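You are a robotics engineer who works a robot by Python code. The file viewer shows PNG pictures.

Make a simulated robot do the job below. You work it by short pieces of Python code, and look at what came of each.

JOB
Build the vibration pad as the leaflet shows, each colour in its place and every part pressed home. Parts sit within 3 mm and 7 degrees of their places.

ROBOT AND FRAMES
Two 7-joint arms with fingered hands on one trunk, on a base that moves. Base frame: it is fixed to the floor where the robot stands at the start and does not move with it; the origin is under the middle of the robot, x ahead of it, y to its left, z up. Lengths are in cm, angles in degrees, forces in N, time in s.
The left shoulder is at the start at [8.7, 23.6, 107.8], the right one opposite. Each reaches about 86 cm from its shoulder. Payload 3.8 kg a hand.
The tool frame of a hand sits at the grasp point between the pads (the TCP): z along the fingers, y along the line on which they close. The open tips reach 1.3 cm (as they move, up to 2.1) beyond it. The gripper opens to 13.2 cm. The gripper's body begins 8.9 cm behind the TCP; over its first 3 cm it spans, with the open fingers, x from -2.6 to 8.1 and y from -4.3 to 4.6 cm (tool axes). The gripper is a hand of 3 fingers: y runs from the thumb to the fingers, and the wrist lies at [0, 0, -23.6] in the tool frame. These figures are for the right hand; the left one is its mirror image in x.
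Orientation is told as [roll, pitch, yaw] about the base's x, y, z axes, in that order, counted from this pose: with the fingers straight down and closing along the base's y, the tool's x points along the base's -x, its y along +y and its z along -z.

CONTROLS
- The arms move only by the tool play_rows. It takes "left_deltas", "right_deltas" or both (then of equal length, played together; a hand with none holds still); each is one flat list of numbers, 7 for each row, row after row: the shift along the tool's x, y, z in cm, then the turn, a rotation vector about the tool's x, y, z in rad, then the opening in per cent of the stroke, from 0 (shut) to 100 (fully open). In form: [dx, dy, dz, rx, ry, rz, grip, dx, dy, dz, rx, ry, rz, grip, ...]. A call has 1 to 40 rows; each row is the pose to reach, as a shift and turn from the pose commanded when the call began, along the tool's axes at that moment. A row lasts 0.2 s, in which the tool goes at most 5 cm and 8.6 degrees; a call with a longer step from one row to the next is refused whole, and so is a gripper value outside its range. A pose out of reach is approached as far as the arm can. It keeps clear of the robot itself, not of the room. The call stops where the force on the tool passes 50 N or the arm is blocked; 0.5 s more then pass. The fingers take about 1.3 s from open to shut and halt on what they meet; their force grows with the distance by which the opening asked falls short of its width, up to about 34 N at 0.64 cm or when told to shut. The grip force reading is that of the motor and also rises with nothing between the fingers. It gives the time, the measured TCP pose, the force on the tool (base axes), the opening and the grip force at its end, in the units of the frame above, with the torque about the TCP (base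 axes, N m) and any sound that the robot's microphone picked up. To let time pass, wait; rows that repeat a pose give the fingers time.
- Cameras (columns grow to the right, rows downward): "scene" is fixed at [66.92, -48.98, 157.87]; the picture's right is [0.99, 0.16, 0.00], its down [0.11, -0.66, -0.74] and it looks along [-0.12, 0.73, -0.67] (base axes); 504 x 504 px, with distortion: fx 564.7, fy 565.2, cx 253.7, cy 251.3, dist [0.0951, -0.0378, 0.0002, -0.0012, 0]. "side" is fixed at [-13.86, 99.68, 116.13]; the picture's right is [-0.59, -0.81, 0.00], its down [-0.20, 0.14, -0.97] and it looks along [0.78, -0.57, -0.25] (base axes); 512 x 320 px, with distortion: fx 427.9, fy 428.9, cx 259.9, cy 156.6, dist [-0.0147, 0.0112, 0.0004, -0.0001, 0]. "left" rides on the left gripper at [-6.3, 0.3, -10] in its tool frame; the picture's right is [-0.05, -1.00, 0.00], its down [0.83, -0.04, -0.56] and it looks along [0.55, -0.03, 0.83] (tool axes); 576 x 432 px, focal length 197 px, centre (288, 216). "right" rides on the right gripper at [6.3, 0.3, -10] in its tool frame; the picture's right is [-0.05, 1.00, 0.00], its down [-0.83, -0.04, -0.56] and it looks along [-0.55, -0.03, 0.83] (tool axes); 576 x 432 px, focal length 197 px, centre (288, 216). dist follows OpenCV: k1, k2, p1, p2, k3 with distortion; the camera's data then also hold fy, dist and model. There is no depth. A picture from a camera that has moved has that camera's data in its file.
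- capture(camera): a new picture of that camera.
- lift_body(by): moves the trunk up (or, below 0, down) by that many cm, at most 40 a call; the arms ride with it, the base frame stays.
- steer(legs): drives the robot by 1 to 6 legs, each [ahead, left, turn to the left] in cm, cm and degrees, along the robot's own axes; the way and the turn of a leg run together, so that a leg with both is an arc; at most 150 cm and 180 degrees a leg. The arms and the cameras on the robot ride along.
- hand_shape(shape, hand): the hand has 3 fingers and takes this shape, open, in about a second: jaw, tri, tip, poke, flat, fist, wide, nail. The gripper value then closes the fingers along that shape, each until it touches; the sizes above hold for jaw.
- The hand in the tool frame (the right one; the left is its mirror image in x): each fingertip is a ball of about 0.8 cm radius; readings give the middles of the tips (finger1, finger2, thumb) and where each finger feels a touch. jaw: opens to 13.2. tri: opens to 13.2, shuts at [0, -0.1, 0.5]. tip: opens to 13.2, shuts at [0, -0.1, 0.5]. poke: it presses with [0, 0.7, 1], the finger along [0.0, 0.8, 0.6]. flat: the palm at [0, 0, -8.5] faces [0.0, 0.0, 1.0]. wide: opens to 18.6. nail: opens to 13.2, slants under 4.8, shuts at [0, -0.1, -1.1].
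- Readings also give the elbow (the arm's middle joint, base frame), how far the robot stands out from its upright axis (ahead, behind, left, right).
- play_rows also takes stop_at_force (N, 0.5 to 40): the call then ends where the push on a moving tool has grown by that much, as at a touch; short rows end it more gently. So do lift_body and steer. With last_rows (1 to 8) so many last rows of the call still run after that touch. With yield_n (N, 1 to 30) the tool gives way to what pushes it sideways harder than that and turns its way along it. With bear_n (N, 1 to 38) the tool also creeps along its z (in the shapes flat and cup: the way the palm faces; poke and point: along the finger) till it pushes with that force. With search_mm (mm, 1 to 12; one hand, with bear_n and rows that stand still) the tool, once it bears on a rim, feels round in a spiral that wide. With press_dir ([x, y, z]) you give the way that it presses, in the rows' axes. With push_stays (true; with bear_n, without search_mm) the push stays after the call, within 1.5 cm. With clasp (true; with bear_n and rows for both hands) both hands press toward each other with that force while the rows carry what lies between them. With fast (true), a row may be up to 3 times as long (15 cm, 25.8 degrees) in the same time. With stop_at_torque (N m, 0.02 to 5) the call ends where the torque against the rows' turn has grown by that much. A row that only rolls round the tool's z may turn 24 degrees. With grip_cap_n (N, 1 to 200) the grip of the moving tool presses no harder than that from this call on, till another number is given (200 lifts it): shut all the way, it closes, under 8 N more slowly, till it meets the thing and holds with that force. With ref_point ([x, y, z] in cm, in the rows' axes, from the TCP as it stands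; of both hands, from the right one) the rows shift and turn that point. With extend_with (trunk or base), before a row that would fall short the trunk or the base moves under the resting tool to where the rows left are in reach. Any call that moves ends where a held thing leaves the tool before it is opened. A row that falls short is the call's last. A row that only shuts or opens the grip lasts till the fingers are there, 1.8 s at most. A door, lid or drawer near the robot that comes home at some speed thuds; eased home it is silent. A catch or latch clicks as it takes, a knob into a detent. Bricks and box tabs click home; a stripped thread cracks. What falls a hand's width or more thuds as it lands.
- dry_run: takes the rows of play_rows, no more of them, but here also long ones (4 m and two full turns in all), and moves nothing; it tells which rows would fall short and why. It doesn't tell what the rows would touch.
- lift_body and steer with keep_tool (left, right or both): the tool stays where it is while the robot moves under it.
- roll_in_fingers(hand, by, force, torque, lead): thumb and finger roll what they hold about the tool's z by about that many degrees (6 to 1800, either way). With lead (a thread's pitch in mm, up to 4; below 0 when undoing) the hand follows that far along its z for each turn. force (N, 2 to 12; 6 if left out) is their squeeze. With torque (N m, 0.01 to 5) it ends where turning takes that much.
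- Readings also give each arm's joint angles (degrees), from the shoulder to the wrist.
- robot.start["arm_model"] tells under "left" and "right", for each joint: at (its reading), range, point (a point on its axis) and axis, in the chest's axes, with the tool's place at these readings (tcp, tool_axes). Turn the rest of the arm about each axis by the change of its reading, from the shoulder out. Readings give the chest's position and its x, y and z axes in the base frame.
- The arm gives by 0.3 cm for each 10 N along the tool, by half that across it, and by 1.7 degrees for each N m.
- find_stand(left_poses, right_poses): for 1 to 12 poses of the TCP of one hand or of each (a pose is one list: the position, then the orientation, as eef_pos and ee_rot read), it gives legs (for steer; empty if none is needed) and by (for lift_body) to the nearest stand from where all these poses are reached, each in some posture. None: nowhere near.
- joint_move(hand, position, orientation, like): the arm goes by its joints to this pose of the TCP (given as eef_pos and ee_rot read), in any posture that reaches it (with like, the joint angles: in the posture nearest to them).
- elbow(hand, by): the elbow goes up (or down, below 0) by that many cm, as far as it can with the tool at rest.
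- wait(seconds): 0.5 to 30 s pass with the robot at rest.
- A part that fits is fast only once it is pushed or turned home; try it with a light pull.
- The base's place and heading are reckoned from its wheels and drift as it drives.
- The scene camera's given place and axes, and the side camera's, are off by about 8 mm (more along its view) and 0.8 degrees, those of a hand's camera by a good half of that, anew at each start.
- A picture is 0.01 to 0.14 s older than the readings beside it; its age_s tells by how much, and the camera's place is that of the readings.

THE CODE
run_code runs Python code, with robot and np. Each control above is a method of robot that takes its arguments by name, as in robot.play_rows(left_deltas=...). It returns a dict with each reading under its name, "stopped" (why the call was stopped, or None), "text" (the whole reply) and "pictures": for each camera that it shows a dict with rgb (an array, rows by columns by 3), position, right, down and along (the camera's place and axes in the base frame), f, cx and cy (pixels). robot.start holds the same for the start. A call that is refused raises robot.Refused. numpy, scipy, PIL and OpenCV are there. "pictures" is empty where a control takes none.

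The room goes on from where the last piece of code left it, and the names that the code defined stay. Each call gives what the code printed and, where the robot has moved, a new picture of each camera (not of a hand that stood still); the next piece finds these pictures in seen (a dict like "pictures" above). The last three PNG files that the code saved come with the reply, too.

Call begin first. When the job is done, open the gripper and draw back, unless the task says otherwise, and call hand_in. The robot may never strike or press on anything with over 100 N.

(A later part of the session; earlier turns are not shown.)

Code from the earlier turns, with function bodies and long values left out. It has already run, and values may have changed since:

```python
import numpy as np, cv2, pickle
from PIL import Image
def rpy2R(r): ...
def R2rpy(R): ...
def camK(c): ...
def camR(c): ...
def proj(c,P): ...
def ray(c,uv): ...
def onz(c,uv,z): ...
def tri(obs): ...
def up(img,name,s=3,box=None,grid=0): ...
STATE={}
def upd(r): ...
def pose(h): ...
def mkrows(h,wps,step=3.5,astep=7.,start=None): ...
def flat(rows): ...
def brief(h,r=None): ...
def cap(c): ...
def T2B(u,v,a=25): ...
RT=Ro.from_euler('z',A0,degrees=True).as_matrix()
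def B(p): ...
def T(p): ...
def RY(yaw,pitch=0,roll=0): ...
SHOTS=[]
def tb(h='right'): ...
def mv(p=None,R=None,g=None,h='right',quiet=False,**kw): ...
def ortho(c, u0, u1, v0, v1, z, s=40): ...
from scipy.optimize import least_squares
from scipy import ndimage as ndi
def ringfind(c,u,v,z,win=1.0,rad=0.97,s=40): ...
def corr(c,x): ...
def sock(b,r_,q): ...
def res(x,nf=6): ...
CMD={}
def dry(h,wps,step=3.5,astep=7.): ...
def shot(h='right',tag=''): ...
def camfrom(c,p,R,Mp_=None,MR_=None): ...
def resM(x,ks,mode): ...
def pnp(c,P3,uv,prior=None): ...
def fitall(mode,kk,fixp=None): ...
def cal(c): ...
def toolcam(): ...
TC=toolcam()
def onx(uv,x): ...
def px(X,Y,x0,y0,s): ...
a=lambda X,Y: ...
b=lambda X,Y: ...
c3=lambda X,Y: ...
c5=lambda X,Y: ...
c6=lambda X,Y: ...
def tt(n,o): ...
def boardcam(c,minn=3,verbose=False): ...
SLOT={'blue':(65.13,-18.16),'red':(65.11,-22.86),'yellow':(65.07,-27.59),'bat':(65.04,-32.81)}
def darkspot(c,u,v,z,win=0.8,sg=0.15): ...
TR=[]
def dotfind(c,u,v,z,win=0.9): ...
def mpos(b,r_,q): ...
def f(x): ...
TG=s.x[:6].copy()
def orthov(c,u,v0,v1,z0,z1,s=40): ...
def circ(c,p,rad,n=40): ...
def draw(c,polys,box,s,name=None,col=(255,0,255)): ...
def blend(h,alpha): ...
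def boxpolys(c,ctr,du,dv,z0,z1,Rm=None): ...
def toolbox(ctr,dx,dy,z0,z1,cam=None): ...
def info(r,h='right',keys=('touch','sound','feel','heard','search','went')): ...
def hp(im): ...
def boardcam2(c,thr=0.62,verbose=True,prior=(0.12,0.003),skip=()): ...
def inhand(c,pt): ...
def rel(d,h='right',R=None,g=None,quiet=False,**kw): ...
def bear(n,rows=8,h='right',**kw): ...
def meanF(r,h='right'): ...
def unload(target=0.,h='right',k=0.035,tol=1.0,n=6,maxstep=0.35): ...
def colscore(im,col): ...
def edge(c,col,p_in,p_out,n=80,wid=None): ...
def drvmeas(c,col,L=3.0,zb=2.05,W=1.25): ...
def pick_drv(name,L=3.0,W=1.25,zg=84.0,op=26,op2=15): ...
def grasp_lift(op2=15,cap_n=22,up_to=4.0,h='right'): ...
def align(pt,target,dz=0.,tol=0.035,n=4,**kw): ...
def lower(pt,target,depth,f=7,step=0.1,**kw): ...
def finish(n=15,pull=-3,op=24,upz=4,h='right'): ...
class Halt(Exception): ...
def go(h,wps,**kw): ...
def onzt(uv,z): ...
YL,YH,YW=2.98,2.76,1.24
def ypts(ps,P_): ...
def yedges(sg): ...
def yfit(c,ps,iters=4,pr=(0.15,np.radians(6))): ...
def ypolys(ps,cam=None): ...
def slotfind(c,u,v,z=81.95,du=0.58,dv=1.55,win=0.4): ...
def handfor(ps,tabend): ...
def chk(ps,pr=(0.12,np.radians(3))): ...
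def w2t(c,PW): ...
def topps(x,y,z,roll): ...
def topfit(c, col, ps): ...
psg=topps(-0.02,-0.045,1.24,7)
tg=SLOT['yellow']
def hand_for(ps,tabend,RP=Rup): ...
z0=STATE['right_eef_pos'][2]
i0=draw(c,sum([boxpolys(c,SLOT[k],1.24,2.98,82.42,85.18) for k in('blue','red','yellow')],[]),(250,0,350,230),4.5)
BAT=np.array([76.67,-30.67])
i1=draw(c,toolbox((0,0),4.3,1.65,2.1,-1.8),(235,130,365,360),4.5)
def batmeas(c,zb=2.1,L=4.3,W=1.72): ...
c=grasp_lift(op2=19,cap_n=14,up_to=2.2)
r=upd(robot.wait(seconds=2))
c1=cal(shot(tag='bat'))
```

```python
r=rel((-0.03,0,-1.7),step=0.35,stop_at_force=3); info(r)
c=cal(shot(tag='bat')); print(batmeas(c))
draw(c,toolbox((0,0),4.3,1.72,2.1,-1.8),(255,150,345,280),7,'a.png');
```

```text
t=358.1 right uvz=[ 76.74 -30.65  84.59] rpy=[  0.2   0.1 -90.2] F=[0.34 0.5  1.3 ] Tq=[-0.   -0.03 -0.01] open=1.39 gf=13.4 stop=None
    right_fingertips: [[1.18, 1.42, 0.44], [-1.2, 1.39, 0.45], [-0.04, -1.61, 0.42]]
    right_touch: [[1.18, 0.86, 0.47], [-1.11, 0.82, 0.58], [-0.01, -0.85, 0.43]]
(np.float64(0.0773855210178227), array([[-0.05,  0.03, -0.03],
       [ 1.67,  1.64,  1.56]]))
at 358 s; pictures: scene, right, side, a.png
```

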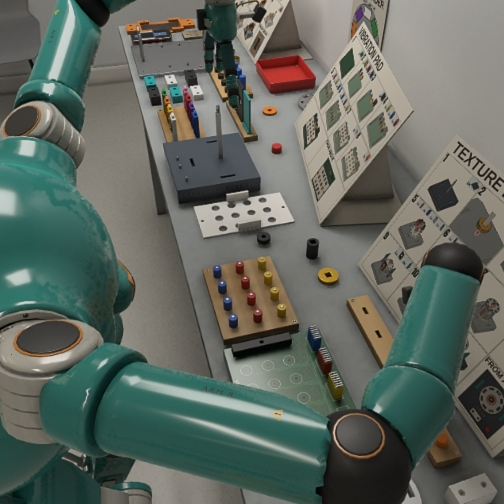

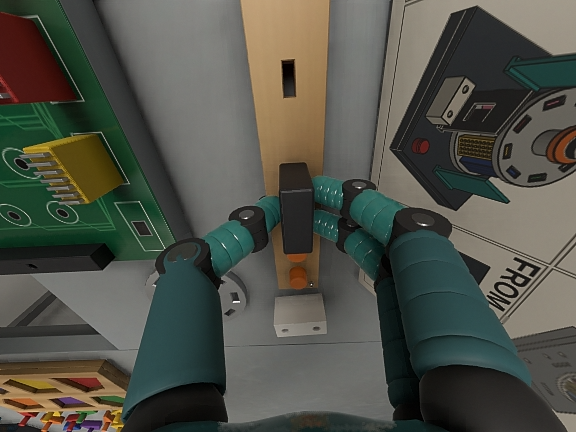

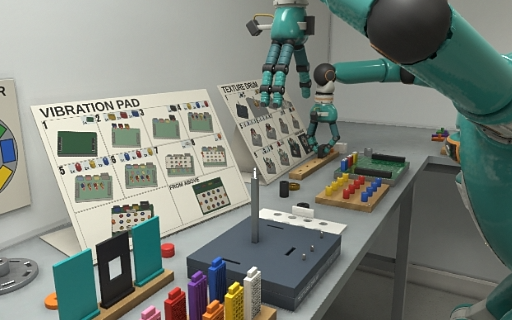

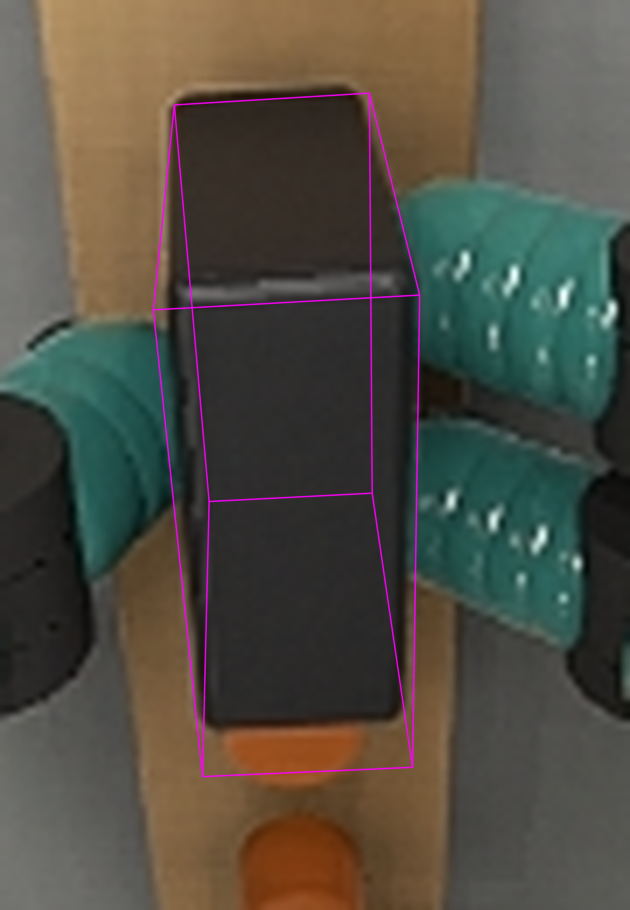

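```python
def batz(c):
    e=edge(c,'bat',[-2.2,0,-2.6+1.6],[-2.2,0,-2.6],wid=[[0,y,0] for y in(-.3,-.15,0,.15,.3)],n=160); return e[2]
def trial(g,capn,T_=3):
    rel((0,0,0),g=20,hold=1,quiet=True)
    CMD['right']=pose('right'); mv((76.62,-30.68,83.9),RY(-90.3),quiet=True)
    z=[batz(cal(shot()))]
    rel((0,0,0),g=g,grip_cap_n=capn,hold=2,quiet=True); z.append(batz(cal(shot())))
    rel((0,0,0.6),step=0.3,quiet=True); z.append(batz(cal(shot()))); ops=[]
    for i in range(T_):
        r=upd(robot.wait(seconds=1)); z.append(batz(cal(shot()))); ops.append((STATE['right_opening'],STATE['right_finger_force']))
    print('g',g,'cap',capn,np.array(z),ops,STATE['right_fingertips'])
    rel((0,0,-0.6+(z[-1]-z[0])),step=0.3,quiet=True)
trial(0,7); trial(9,200); trial(0,22); trial(0,200)
```

```text
g 0 cap 7 [-2.02 -2.1  -2.1  -2.1  -2.1  -2.1 ] [(1.57, 6.0), (1.57, 7.2), (1.57, 7.1)] [[1.14, 1.53, 0.48], [-1.19, 1.51, 0.47], [0.09, -1.61, 0.43]]
g 9 cap 200 [-2.04 -2.19 -2.16 -2.16 -2.16 -2.16] [(1.58, 21.0), (1.58, 20.5), (1.58, 19.8)] [[1.18, 1.53, 0.51], [-1.26, 1.41, 0.5], [0.04, -1.54, 0.28]]
g 0 cap 22 [-2.   -2.05 -2.05 -2.05 -2.05 -2.05] [(1.59, 22.1), (1.59, 21.7), (1.59, 21.5)] [[1.2, 1.47, 0.5], [-1.27, 1.49, 0.48], [0.04, -1.36, 0.28]]
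g 0 cap 200 [-1.88 -2.01 -2.01 -2.01 -2.01 -2.01] [(1.61, 34.4), (1.61, 34.0), (1.6, 33.7)] [[1.22, 1.43, 0.39], [-1.23, 1.39, 0.5], [0.0, -1.39, 0.21]]
at 390 s; pictures: scene, right, side
```

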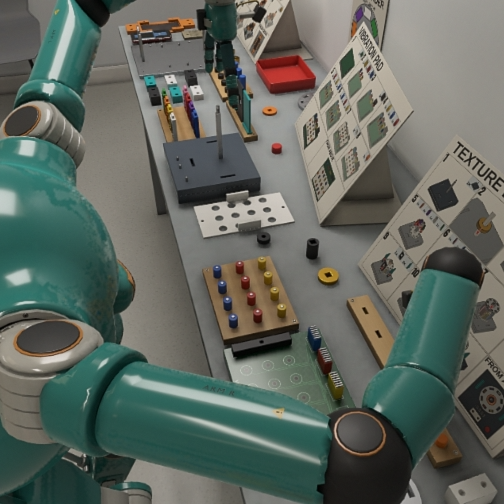

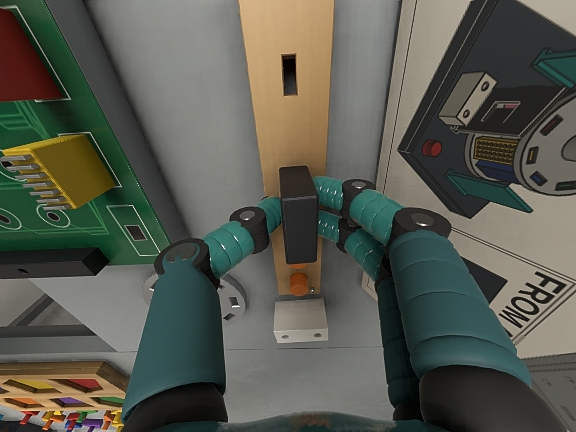

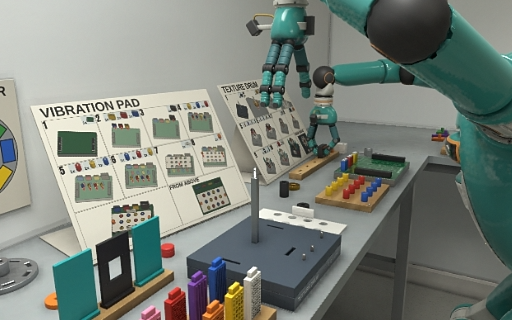

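```python
rel((0,0,1.7),step=0.5)
c0=cal(shot()); upd(robot.wait(seconds=1.5)); c1=cal(shot()); print(batz(c0),batz(c1),batmeas(c0),batmeas(c1))
Image.fromarray(np.hstack([draw(cc,toolbox((0,0),4.3,1.72,2.0,-1.9),(255,150,345,280),7) for cc in (c0,c1)])).save('a.png')
if abs(batz(c0)-batz(c1))>0.04:
    rel((0,0,-1.4),step=0.35,stop_at_force=3)
```

```text
t=390.9 right uvz=[ 76.78 -30.78  85.34] rpy=[ -0.5  -0.3 -90.3] F=[-0.28 -1.08 -1.2 ] Tq=[ 0.01 -0.   -0.02] open=1.59 gf=33.8 stop=None
-1.9961311291127402 -1.9948887229362653 (np.float64(-0.13070939131926185), array([[-0.03,  0.14,  0.13],
       [ 1.57,  1.75,  1.8 ]])) (np.float64(-0.13088091024498416), array([[-0.03,  0.14,  0.13],
       [ 1.58,  1.75,  1.8 ]]))
at 392 s; pictures: scene, right, side, a.png
```

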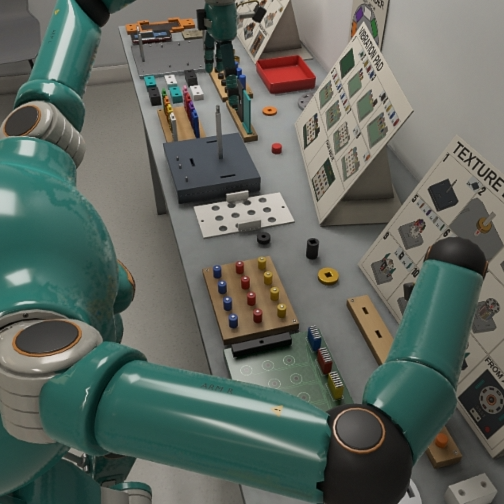

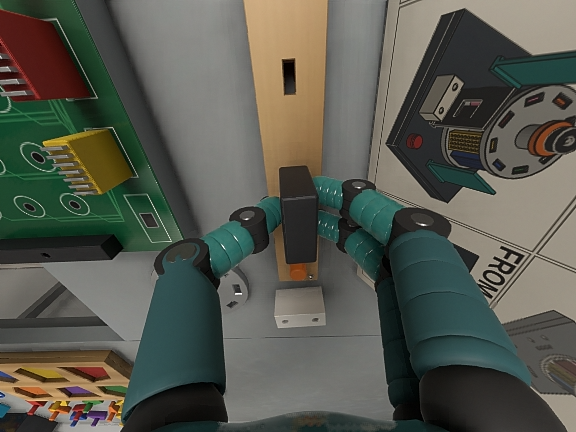

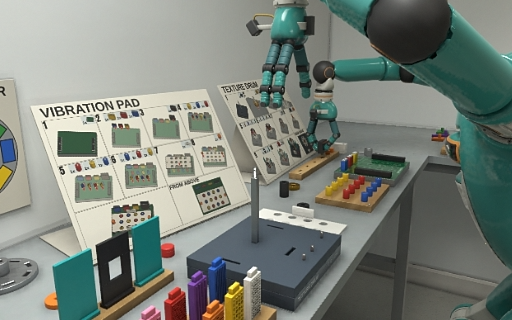

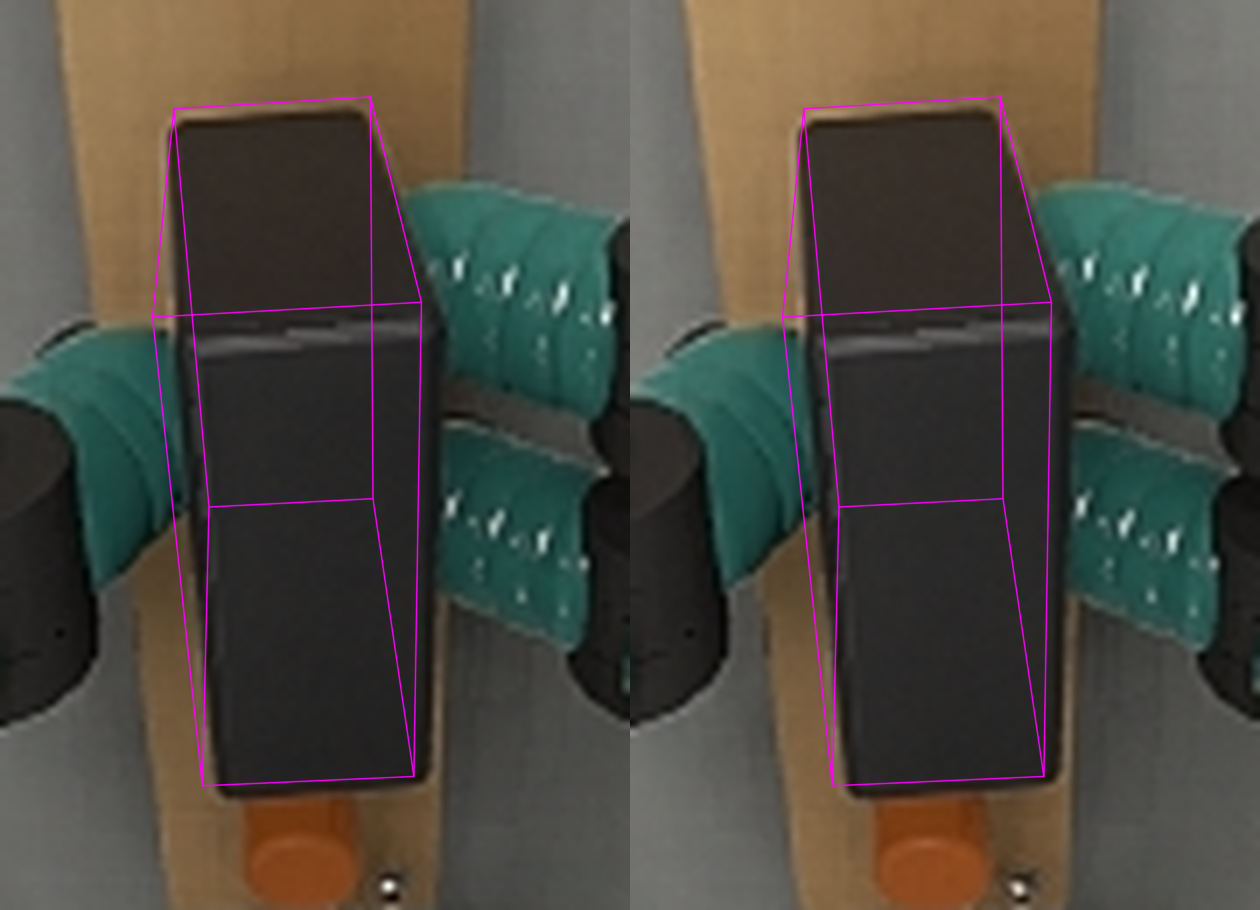

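```python
tg=SLOT['bat']; te=np.array([-0.1,-0.09,2.9]); Rb=RY(-90.35,0,2.8)
pb=np.array([*tg,83.2])-RT.T@Rb@te
mv((75.5,-32.0,86.4),Rb,step=1.2)
mv(pb,step=1.5)
c=cal(shot()); print(batz(c),batmeas(c))
rel((0,0,-0.45),step=0.25)
c,p=align(te,tg,dz=-0.02,tol=0.04,n=4)
c,p=lower(te,tg,p[2]-81.5,f=4,step=0.07)
draw(c,toolbox((-.1,0),4.3,1.72,2.0,-1.9)+boxpolys(c,tg,1.72,4.3,82.42,82.42),(245,135,355,285),7,'a.png');
```

```text
t=393.1 right uvz=[ 75.55 -32.15  86.24] rpy=[  2.5  -0.3 -90.3] F=[-1.31  0.5  -0.6 ] Tq=[-0.01  0.    0.01] open=1.59 gf=33.8 stop=None
t=395.1 right uvz=[ 65.   -32.95  86.15] rpy=[  2.5  -0.3 -90.3] F=[-0.27 -0.1   0.5 ] Tq=[-0.02 -0.02  0.  ] open=1.6 gf=33.6 stop=None
-1.9959533399760052 (np.float64(0.2404552893061287), array([[-0.12,  0.09,  0.06],
       [ 1.42,  1.74,  1.78]]))
t=395.7 right uvz=[ 64.97 -32.82  85.82] rpy=[  2.5  -0.2 -90.3] F=[ 0.1  -0.27 -0.8 ] Tq=[ 0.    0.01 -0.01] open=1.6 gf=34.2 stop=None
patches [2, 3, 6, 7, 10, 11, 18, 19, 21, 22, 23] rms 0.07 tcp(vis) [ 64.99 -32.83  85.84] rpy [  2.51  -0.12 -90.17] vis-read [ 0.02 -0.    0.03]
   at [ 65.03 -32.93  82.94] err [0.01 0.12]
   at [ 65.03 -32.83  82.9 ] err [0.01 0.02]
t=399.5 right uvz=[ 65.   -32.57  84.87] rpy=[  2.5  -0.2 -90.3] F=[ 0.25 -0.89  1.1 ] Tq=[ 0.03 -0.01 -0.03] open=1.6 gf=33.9 stop=stopped in row 14 (right hand): the force on the tool changed by as much as was asked; the commanded pose now lies on the row's line, as far along as the tool got
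   now [ 65.05 -32.78  82.08] err [-0.01 -0.03]
at 400 s; pictures: scene, right, side, a.png
```

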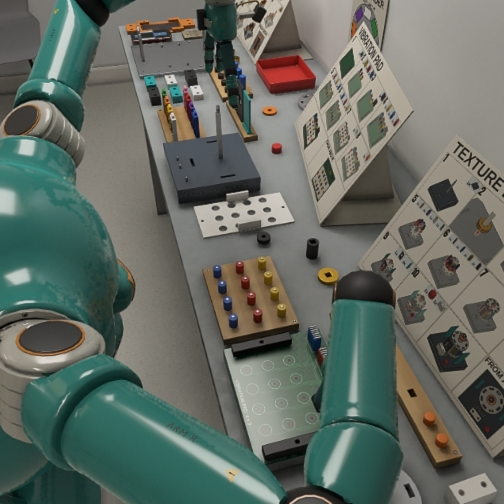

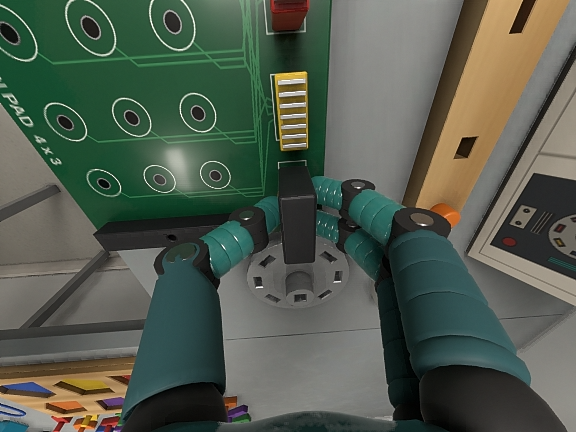

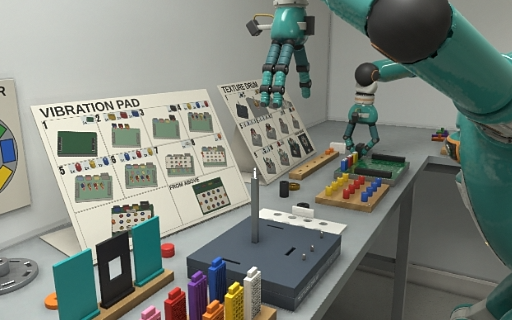

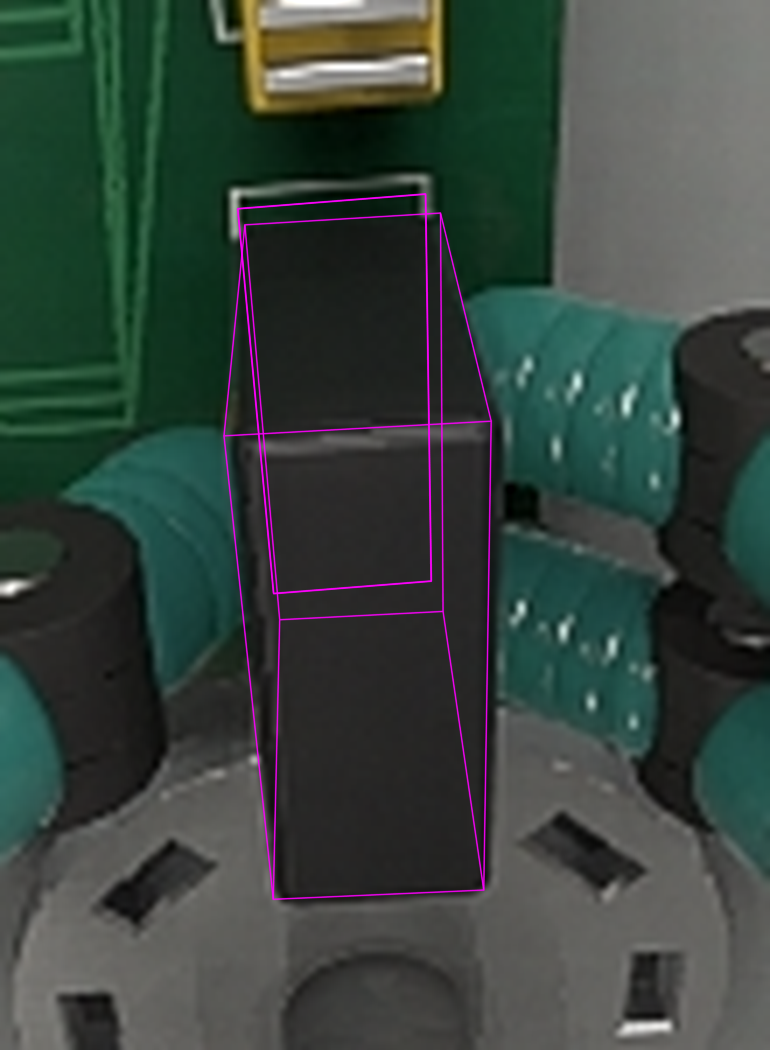

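```python
r=rel((0,0,-1.35),step=0.08,stop_at_force=20); info(r)
c=boardcam2(shot()); print('foot',inhand(c,[-.1,-.05,2.0]),tg,batz(c))
draw(c,toolbox((-.1,0),4.3,1.72,2.0,-1.9)+boxpolys(c,tg,1.72,4.3,82.42,82.42),(245,135,355,285),7,'a.png');
```

```text
>> ['heard: snap']
t=403.1 right uvz=[ 64.96 -32.66  84.27] rpy=[  2.6  -0.1 -90.4] F=[-1.69 -3.63 15.3 ] Tq=[0.03 0.06 0.02] open=1.63 gf=33.9 stop=None
    right_fingertips: [[1.19, 1.33, 0.39], [-1.24, 1.34, 0.44], [-0.05, -1.46, 0.36]]
    right_touch: [[1.25, 0.82, 0.36], [-1.2, 0.75, 0.46], [-0.01, -1.09, 0.3]]
    heard: snap
patches [2, 3, 6, 7, 10, 11, 19, 21, 22] rms 0.06 tcp(vis) [ 65.04 -32.68  84.27] rpy [  2.67  -0.11 -90.17] vis-read [ 0.06 -0.    0.06]
foot [ 65.08 -32.78  82.27] (65.04, -32.81) -2.093352146522527
at 403 s; pictures: scene, right, side, a.png
```

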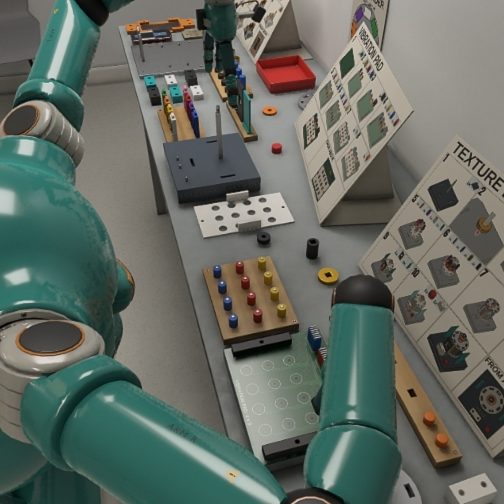

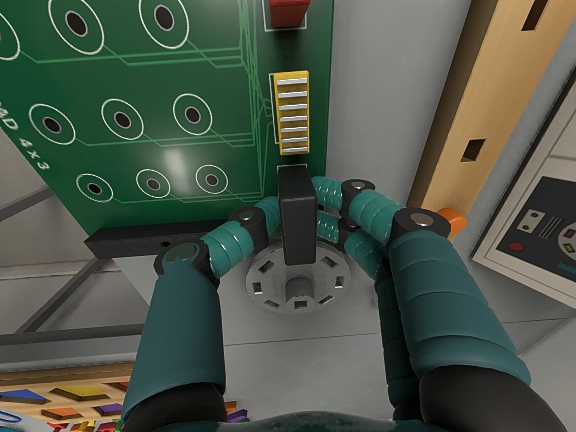

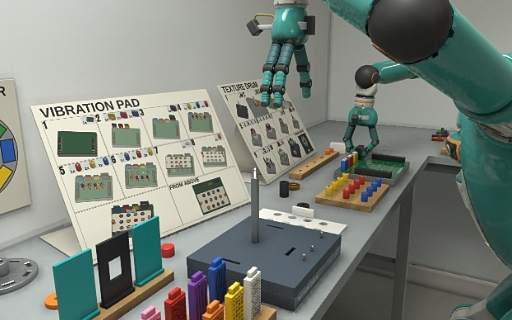

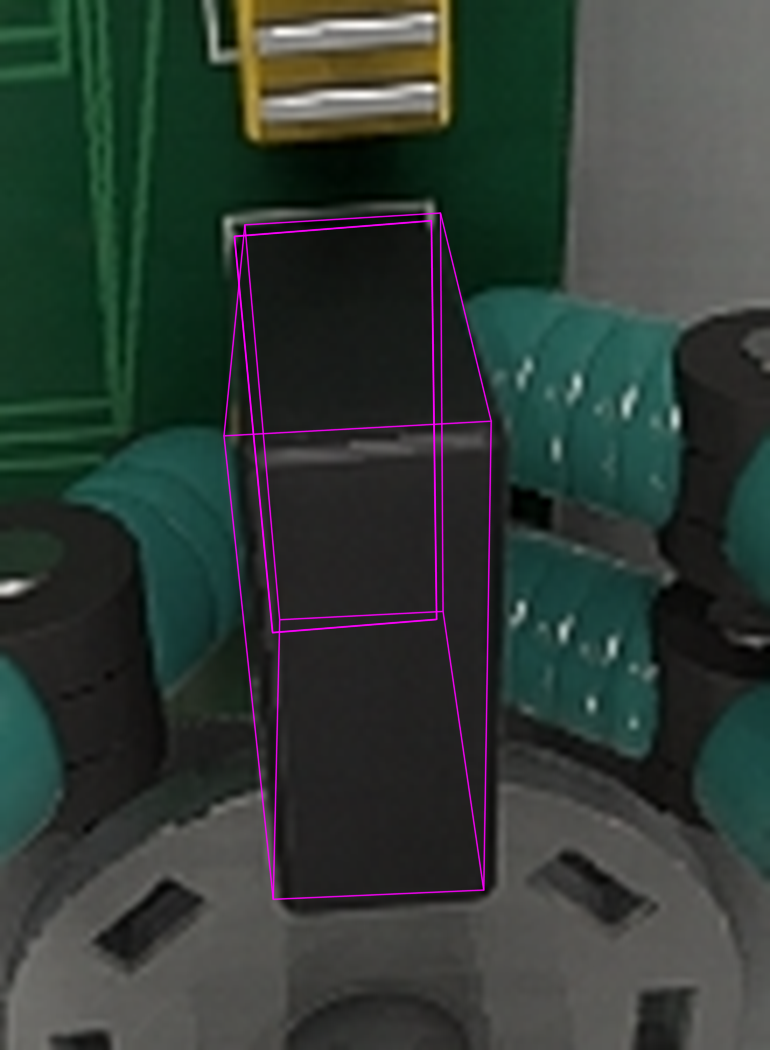

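```python
def letgo(g,upz=4.5,pull=-3,first=0.45):
    rel((0,0,first),hold=2,quiet=True); z0=STATE['right_eef_pos'][2]
    if pull:
        r=unload(pull); print('   pull',meanF(r),'rose',round(STATE['right_eef_pos'][2]-z0,2))
    r=unload(0,tol=1.3)
    rel((0,0,0),g=g,hold=1,quiet=True)
    rel((0,0,upz),step=1.2)
letgo(26,upz=6); CMD['right']=pose('right')
c=boardcam2(shot(tag='after'))
i0=draw(c,boxpolys(c,SLOT['bat'],1.72,4.3,82.42,86.32),(240,100,360,250),5)
MR_=0.75; MH=2.15
def cylpolys(cam,base,axis=(0,0,1),h=MH,rad=MR_):
    axis=np.array(axis,float); axis/=np.linalg.norm(axis); e1=np.cross(axis,[0,1,0]); e1/=np.linalg.norm(e1); e2=np.cross(axis,e1); t=np.linspace(0,2*np.pi,40)
    ring=np.array(base)+rad*(np.outer(np.cos(t),e1)+np.outer(np.sin(t),e2))
    return [proj(cam,ring),proj(cam,ring+h*axis),proj(cam,(ring-base)*0.3+base+(h+.1)*axis)]
Rm=RY(-90,0,3); MG=np.array([0,0.3,0.48])   # motor axis at finger height, in the tool frame
def tcp_for(p_axis,R): return np.array(p_axis)-RT.T@R@MG
TZ=81.58
mp=mpos(TG,1,3); print(mp)
mv(tcp_for([mp[0],mp[1],89],Rm),Rm,15)
mv(tcp_for([mp[0],mp[1],85.3],Rm),step=1.5)
c=cal(shot(tag='mot'))
d=dotfind(c,mp[0],mp[1],TG[2]); print(T(onz(c,[d[0]],TG[2])[0]),d[1])
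i1=draw(c,cylpolys(c,B([mp[0],mp[1],TZ])),(240,100,360,250),5)
Image.fromarray(np.hstack([i0,i1])).save('a.png')
```

```text
unload: z 84.11 F [ 0.26 -0.62  0.62] []
   unload: z 84.13 F [ 0.67  0.27 -2.3 ] []
   pull [ 0.67  0.27 -2.3 ] rose -0.19
   unload: z 84.12 F [-0.21 -0.2  -0.75] []
t=411.6 right uvz=[ 65.09 -32.7   90.36] rpy=[  2.5  -0.1 -90.1] F=[1.19 0.66 1.3 ] Tq=[ 0.04  0.01 -0.01] open=3.57 gf=0.1 stop=None
patches [1, 2, 3, 5, 6, 7, 9, 10, 11, 16, 17, 18, 19, 21, 22, 23] rms 0.04 tcp(vis) [ 65.14 -32.67  90.41] rpy [  2.54  -0.04 -90.13] vis-read [-0.04  0.06  0.05]
[57.74 -9.9  83.82]
t=413.5 right uvz=[57.49 -9.76 89.36] rpy=[  2.8  -0.4 -90.3] F=[-0.63  0.07 -0.5 ] Tq=[-0.02  0.02 -0.03] open=1.96 gf=0.1 stop=None
t=414.7 right uvz=[57.42 -9.91 85.71] rpy=[  2.7  -0.3 -90.3] F=[0.17 0.36 0.6 ] Tq=[0. 0. 0.] open=1.96 gf=0.1 stop=None
[57.77 -9.95 83.82] 0.57428753
at 415 s; pictures: scene, right, side, a.png
```

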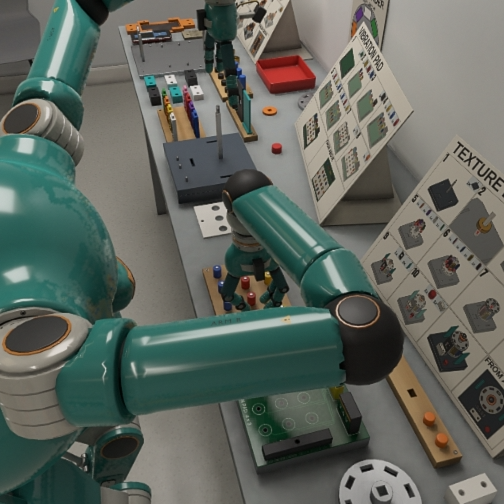

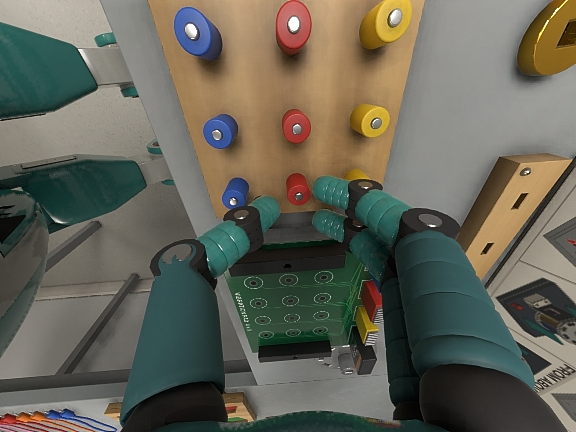

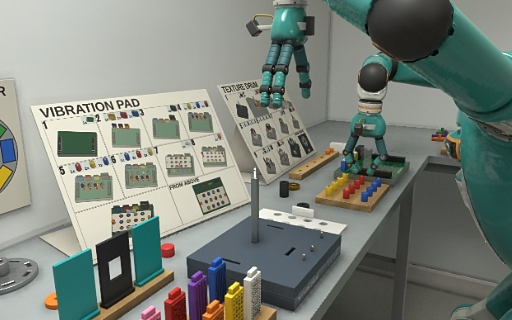

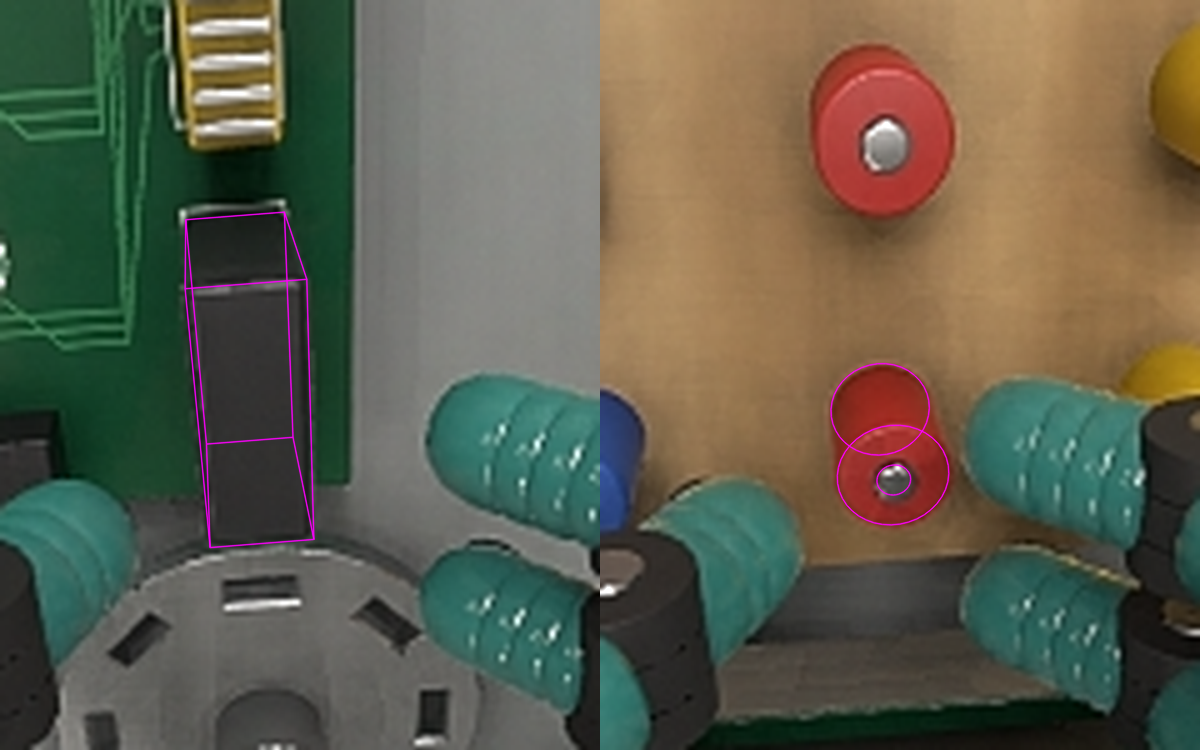

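```python
def cyl_pts(x,ang,lev,h,rad):
    # x: centre of the axis at mid height (3), tilts (2); axis points up (-z of the tool)
    ax=np.array([x[3],x[4],-1.]); ax/=np.linalg.norm(ax); e1=np.cross([0,1,0],ax); e1/=np.linalg.norm(e1); e2=np.cross(ax,e1)
    return x[:3]+np.outer(lev,ax)*h+rad*(np.outer(np.cos(ang),e1)+np.outer(np.sin(ang),e2)),ax
def cylfit(c,col,x0,h=MH,rad=MR_,dot=True,pr=(0.2,0.2,0.15,0.08,0.08),verbose=True):
    sc=colscore(c['rgb'],col); g=c['rgb'].astype(np.float32); teal=(np.minimum(g[...,1],g[...,2]*1.25)-g[...,0])/(g.sum(2)+20)-np.clip(g[...,2]-g[...,1]-8,0,None)/60
    sat=(g.max(2)-g.min(2))/(g.max(2)+5)
    x=np.array(x0,float)
    for it in range(5):
        A=np.linspace(0,2*np.pi,48,endpoint=False); ang=np.r_[A,A]; lev=np.r_[-.5+0*A,.5+0*A]
        q=proj(TC,cyl_pts(x,ang,lev,h,rad-0.02)[0]); hull=cv2.convexHull(q.astype(np.float32),returnPoints=False)[:,0]; cen=q.mean(0)
        S=[]
        for a_,b_ in zip(hull,np.roll(hull,-1)):
            t=q[b_]-q[a_]; L_=np.linalg.norm(t); n_=np.array([t[1],-t[0]])/L_; n_*=np.sign(n_@(q[a_]-cen))
            for f_ in np.linspace(0,1,max(1,int(L_/2))+2)[1:-1]:
                an=np.angle((1-f_)*np.exp(1j*ang[a_])+f_*np.exp(1j*ang[b_])); S.append((an,(1-f_)*lev[a_]+f_*lev[b_],q[a_]+f_*t,n_))
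        rows=[]; w=[4,3,2,1.6,1.6][it]; s=np.linspace(-w,w,41)
        for an,lv,q0,n_ in S:
            pts=q0+s[:,None]*n_
            tl=ndi.map_coordinates(teal,[pts[:,1],pts[:,0]],order=1)
            if tl[:16].max()>0.08 and col!='blue': continue
            prof=ndi.map_coordinates(sc,[pts[:,1],pts[:,0]],order=3); d=-np.gradient(ndi.gaussian_filter1d(prof,2,mode='nearest'),s); k=d.argmax()
            if k in(0,40) or d[k]<0.03: continue
            rows.append((an,lv,pts[k],n_,0.5 if tl.max()>0.08 else 1.))
        an=np.array([r_[0] for r_ in rows]); lv=np.array([r_[1] for r_ in rows]); Q=np.array([r_[2] for r_ in rows]); N=np.array([r_[3] for r_ in rows]); W=np.array([r_[4] for r_ in rows])
        dq=None
        if dot:
            q0=proj(TC,cyl_pts(x,np.zeros(1),np.array([.5+.09/h]),h,0)[0])[0]
            for k in range(4):
                yy,xx=np.mgrid[-7:7.1:.5,-7:7.1:.5]; sv=ndi.map_coordinates(sat,[q0[1]+yy,q0[0]+xx],order=1); ww=np.clip(0.42-sv,0,0.2)*(np.hypot(xx,yy)<6.5)
                if ww.sum()<3: q0=None; break
                q0=q0+np.array([(ww*xx).sum(),(ww*yy).sum()])/ww.sum()
            dq=q0
        def f(x_):
            e=((proj(TC,cyl_pts(x_,an,lv,h,rad-0.02)[0])-Q)*N).sum(1)*W/0.35
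            if dq is not None: e=np.r_[e,(proj(TC,cyl_pts(x_,np.zeros(1),np.array([.5+.09/h]),h,0)[0])[0]-dq)/0.2]
            return np.r_[e,(x_-x0)/np.array(pr)]
        s_=least_squares(f,x,loss='soft_l1'); x=s_.x
    rms=np.std(f(x)[:len(rows)])*.35
    if verbose: print(f'   {col} fit n={len(rows)} rms={rms:.2f} mid={x[:3]} tilt(deg)={np.degrees(x[3:])} dot={dq is not None}')
    return x
def cpolys(x,h=MH,rad=MR_):
    A=np.linspace(0,2*np.pi,40)
    return [proj(TC,cyl_pts(x,A,l+0*A,h,r_)[0]) for l,r_ in((-.5,rad),(.5,rad),(.5+.09/h,.23))]
X0=np.array([0,0.29,0.48+1.35-MH/2,0,np.radians(3)])
r=mv(tcp_for([mp[0]+.02,mp[1]-.03,TZ+1.35],Rm),step=0.6,stop_at_force=3); assert not r['stopped']
c0=cal(shot(tag='mot')); x0=cylfit(c0,'red',X0)
draw(c0,cpolys(x0),(260,160,350,250),9,'a.png');
```

```text
t=416.0 right uvz=[ 57.32 -10.    83.36] rpy=[  2.7  -0.3 -90.3] F=[ 0.01 -0.22  0.1 ] Tq=[-0.03 -0.02 -0.03] open=1.96 gf=0.0 stop=None
   red fit n=64 rms=0.29 mid=[0.32 0.3  0.35] tilt(deg)=[2.43 2.96] dot=True
at 416 s; pictures: scene, right, side, a.png
```

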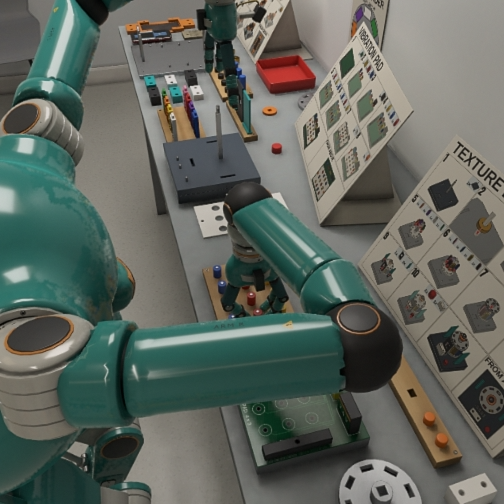

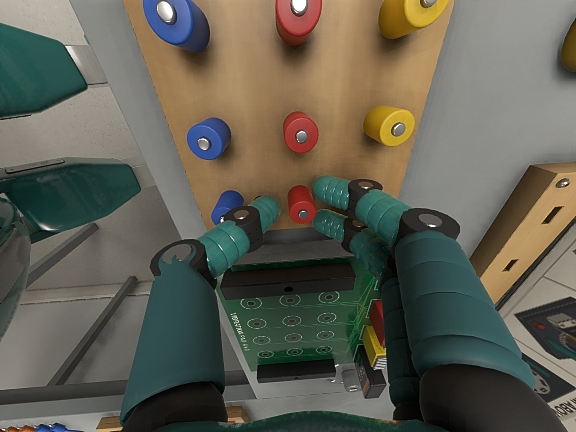

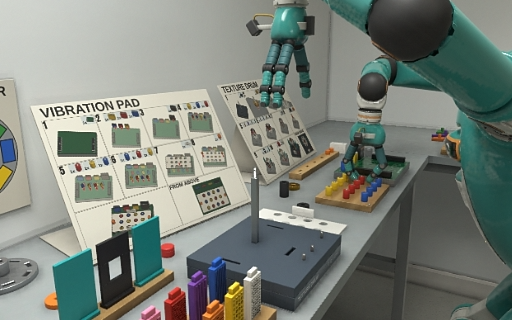

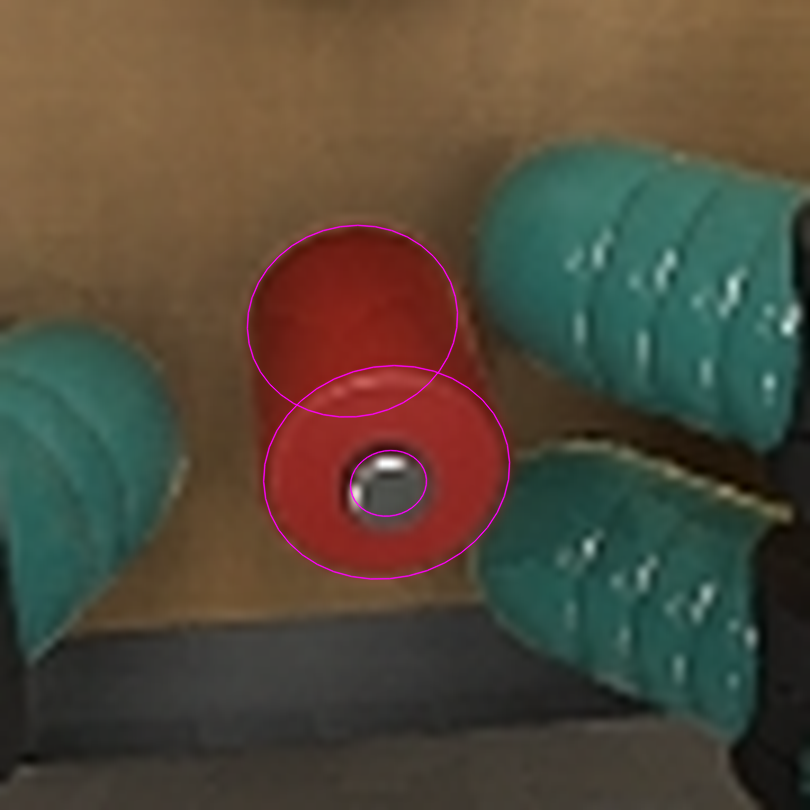

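```python
TAKEN=set()
def traycam(c,verbose=True):
    c0=cal(c) if 'tp' not in c else c; P3=[];uv=[]
    for r_ in range(3):
        for q in range(4):
            if (r_,q) in TAKEN: continue
            p=mpos(TG,r_,q); d=dotfind(c0,p[0],p[1],p[2],win=0.75)
            if d and d[1]>0.3: P3.append(B(p)); uv.append(d[0])
    if len(P3)<3: return c0
    cc,e=pnp(c0,np.array(P3),np.array(uv),prior=(0.08,0.003))
    Rt=camR(cc).T@camR(TC); cc['tR']=Rt; cc['tp']=cc['position']-Rt@TC['position']
    if verbose: print('dots',len(P3),'rms',round(e,2),'tcp',T(cc['tp']),'vis-read',T(cc['tp']-c0['tp']))
    return cc
views=[traycam(c) for c in (TR[1],TR[2],TR[3],TR[4],SHOTS[-2],SHOTS[-1])]
def sil_obs(c,p,col,z0,z1,rad):
    sc=colscore(c['rgb'],col); A=np.linspace(0,2*np.pi,48,endpoint=False); ang=np.r_[A,A]; lev=np.r_[0*A,1+0*A]
    P_=lambda an,lv,z0,z1,rad:np.c_[p[0]+rad*np.cos(an),p[1]+rad*np.sin(an),z0+(z1-z0)*lv]@RT.T
    q=proj(c,P_(ang,lev,z0,z1,rad))
    if q.min()<5 or q[:,0].max()>570 or q[:,1].max()>200+30: return []
    hull=cv2.convexHull(q.astype(np.float32),returnPoints=False)[:,0]; cen=q.mean(0); out=[]; s=np.linspace(-2.5,2.5,41)
    for a_,b_ in zip(hull,np.roll(hull,-1)):
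        t=q[b_]-q[a_]; n_=np.array([t[1],-t[0]])/np.linalg.norm(t); n_*=np.sign(n_@(q[a_]-cen)); pts=(q[a_]+q[b_])/2+s[:,None]*n_
        prof=ndi.map_coordinates(sc,[pts[:,1],pts[:,0]],order=3); d=-np.gradient(ndi.gaussian_filter1d(prof,2,mode='nearest'),s); k=d.argmax()
        if 0<k<40 and d[k]>.04: out.append((c,p,np.angle(np.exp(1j*ang[a_])+np.exp(1j*ang[b_])),(lev[a_]+lev[b_])/2,pts[k],n_))
    return out
for r_,col in ((1,'red'),(2,'blue'),(0,'yellow')):
    O=sum([sil_obs(c,mpos(TG,r_,q),col,81.58,83.73,.76) for c in views for q in range(4)],[])
    f=lambda x:np.array([(proj(c,B([p[0]+x[2]*np.cos(a),p[1]+x[2]*np.sin(a),x[0]+(x[1]-x[0])*l]))[0]-Q)@n for c,p,a,l,Q,n in O])
    s_=least_squares(f,[81.58,83.73,.76],loss='soft_l1',f_scale=.3); print(col,len(O),np.round(s_.x,3),np.std(f(s_.x)))
cc=views[-1]; print(cc['tR'].T@(B([mp[0],mp[1],TZ+MH/2])-cc['tp']))
```

```text
dots 12 rms 0.09 tcp [60.21 -4.98 90.65] vis-read [ 0.02 -0.02 -0.01]
dots 12 rms 0.11 tcp [58.13 -4.01 90.66] vis-read [-0.05  0.03  0.01]
dots 12 rms 0.11 tcp [58.15 -5.95 90.74] vis-read [ 0.01 -0.02 -0.04]
dots 9 rms 0.1 tcp [60.11  8.08 92.63] vis-read [ 0.05 -0.04  0.09]
dots 7 rms 0.21 tcp [57.4  -9.88 85.68] vis-read [-0.03  0.05 -0.02]
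dots 4 rms 0.19 tcp [57.37 -9.96 83.38] vis-read [-0.02  0.05  0.02]
red 898 [81.65 83.63  0.78] 0.32394835126393384
blue 832 [81.71 83.64  0.77] 0.4997074345717338
yellow 890 [81.63 83.72  0.79] 0.750688549632403
[0.07 0.33 0.74]
at 416 s; pictures: none, as the robot has not moved
```

```python
import inspect
MR_=0.80; MH=2.0; DOTH=0.16
def cylfit(c,col,x0,h=None,rad=None,dot=True,pr=(0.2,0.2,0.06,0.05,0.08),verbose=True):
    h=MH if h is None else h; rad=MR_ if rad is None else rad; x0=np.array(x0,float)
    sc=colscore(c['rgb'],col); g=c['rgb'].astype(np.float32); teal=(np.minimum(g[...,1],g[...,2]*1.25)-g[...,0])/(g.sum(2)+20)-np.clip(g[...,2]-g[...,1]-8,0,None)/60
    sat=(g.max(2)-g.min(2))/(g.max(2)+5); dl=np.array([.5+DOTH/h])
    x=x0.copy()
    for it in range(5):
        A=np.linspace(0,2*np.pi,48,endpoint=False); ang=np.r_[A,A]; lev=np.r_[-.5+0*A,.5+0*A]
        q=proj(TC,cyl_pts(x,ang,lev,h,rad-0.02)[0]); hull=cv2.convexHull(q.astype(np.float32),returnPoints=False)[:,0]; cen=q.mean(0)
        S=[]
        for a_,b_ in zip(hull,np.roll(hull,-1)):
            t=q[b_]-q[a_]; L_=np.linalg.norm(t); n_=np.array([t[1],-t[0]])/L_; n_*=np.sign(n_@(q[a_]-cen))
            for f_ in np.linspace(0,1,max(1,int(L_/2))+2)[1:-1]:
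                an=np.angle((1-f_)*np.exp(1j*ang[a_])+f_*np.exp(1j*ang[b_])); S.append((an,(1-f_)*lev[a_]+f_*lev[b_],q[a_]+f_*t,n_))
        rows=[]; w=[4,3,2,1.6,1.6][it]; s=np.linspace(-w,w,41)
        for an,lv,q0,n_ in S:
            pts=q0+s[:,None]*n_
            tl=ndi.map_coordinates(teal,[pts[:,1],pts[:,0]],order=1)
            if tl[:12].min()>0.08 and col!='blue': continue
            prof=ndi.map_coordinates(sc,[pts[:,1],pts[:,0]],order=3); d=-np.gradient(ndi.gaussian_filter1d(prof,2,mode='nearest'),s); k=d.argmax()
            if k in(0,40) or d[k]<0.02: continue
            rows.append((an,lv,pts[k],n_,0.6 if tl.max()>0.08 else 1.))
        an=np.array([r_[0] for r_ in rows]); lv=np.array([r_[1] for r_ in rows]); Q=np.array([r_[2] for r_ in rows]); N=np.array([r_[3] for r_ in rows]); W=np.array([r_[4] for r_ in rows])
        dq=None
        if dot:
            q0=proj(TC,cyl_pts(x,np.zeros(1),dl,h,0)[0])[0]
            for k in range(4):
                yy,xx=np.mgrid[-7:7.1:.5,-7:7.1:.5]; sv=ndi.map_coordinates(sat,[q0[1]+yy,q0[0]+xx],order=1); ww=np.clip(0.45-sv,0,0.15)*(np.hypot(xx,yy)<6.5)
                if ww.sum()<3: q0=None; break
                q0=q0+np.array([(ww*xx).sum(),(ww*yy).sum()])/ww.sum()
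            dq=q0
        def f(x_):
            e=((proj(TC,cyl_pts(x_,an,lv,h,rad-0.02)[0])-Q)*N).sum(1)*W/0.6
            if dq is not None: e=np.r_[e,(proj(TC,cyl_pts(x_,np.zeros(1),dl,h,0)[0])[0]-dq)/0.35]
            return np.r_[e,(x_-x0)/np.array(pr)]
        s_=least_squares(f,x,loss='soft_l1',f_scale=1.5); x=s_.x
    rms=np.std(f(x)[:len(rows)])*.6
    if verbose: print(f'   {col} fit n={len(rows)} rms={rms:.2f} mid={x[:3]} tilt(deg)={np.degrees(x[3:])} dot={None if dq is None else np.round(dq,1)}')
    return x
def cpolys(x,h=None,rad=None):
    h=MH if h is None else h; rad=MR_ if rad is None else rad
    A=np.linspace(0,2*np.pi,40)
    return [proj(TC,cyl_pts(x,A,l+0*A,h,r_)[0]) for l,r_ in((-.5,rad-.02),(.5,rad-.02),(.5+DOTH/h,.23))]
x0=cylfit(c0,'red',X0)
rel(RT.T@CMD['right'][1]@np.array([x0[0],x0[1]-0.29,0]),hold=1)
c0=cal(shot(tag='mot')); x0=cylfit(c0,'red',X0)
r=rel((0,0,0),g=0,grip_cap_n=6,hold=3); info(r)
c1=cal(shot(tag='mot')); x1=cylfit(c1,'red',X0)
r=upd(robot.wait(seconds=2)); tb(); info(r)
c2=cal(shot(tag='mot')); x2=cylfit(c2,'red',X0)
Image.fromarray(np.hstack([draw(c,cpolys(x),(265,165,340,245),6) for c,x in((c0,x0),(c1,x1),(c2,x2))])).save('a.png')
```

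```text
red fit n=64 rms=0.30 mid=[0.06 0.32 0.76] tilt(deg)=[-0.58  3.46] dot=[302.7 214. ]
t=416.5 right uvz=[57.32 -9.98 83.38] rpy=[  2.8  -0.1 -90.2] F=[ 0.01 -0.22 -0.3 ] Tq=[ 0.03 -0.04  0.02] open=1.96 gf=0.0 stop=None
   red fit n=64 rms=0.29 mid=[0.06 0.31 0.77] tilt(deg)=[-0.45  3.51] dot=[302.7 213.9]
t=417.9 right uvz=[57.5  -9.83 83.32] rpy=[  2.8  -0.1 -90.2] F=[-0.28  0.35 -0.1 ] Tq=[0.02 0.02 0.  ] open=0.71 gf=6.2 stop=None
    right_mean force: [-0.19, 0.22, 0.26]
    right_fingertips: [[1.21, 1.17, 0.56], [-1.22, 1.0, 0.45], [0.03, -1.28, 0.43]]
    right_touch: [[0.69, 0.76, 0.51], [-0.57, 0.73, 0.45], [0.06, -0.51, 0.4]]
   red fit n=55 rms=0.37 mid=[0.06 0.33 0.74] tilt(deg)=[0.01 3.18] dot=[302.9 213.9]
t=419.9 right uvz=[57.5  -9.83 83.33] rpy=[  2.8  -0.1 -90.2] F=[-0.63  0.07 -0.8 ] Tq=[ 0.02  0.01 -0.01] open=0.71 gf=6.4 stop=None
    right_mean force: [0.33, 0.12, 0.01]
    right_fingertips: [[1.21, 1.17, 0.56], [-1.22, 1.0, 0.45], [0.03, -1.28, 0.43]]
    right_touch: [[0.65, 0.81, 0.5], [-0.58, 0.73, 0.45], [0.09, -0.53, 0.45]]
   red fit n=55 rms=0.36 mid=[0.06 0.33 0.75] tilt(deg)=[0.01 3.16] dot=[302.9 213.9]
at 420 s; pictures: scene, right, side, a.png
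```

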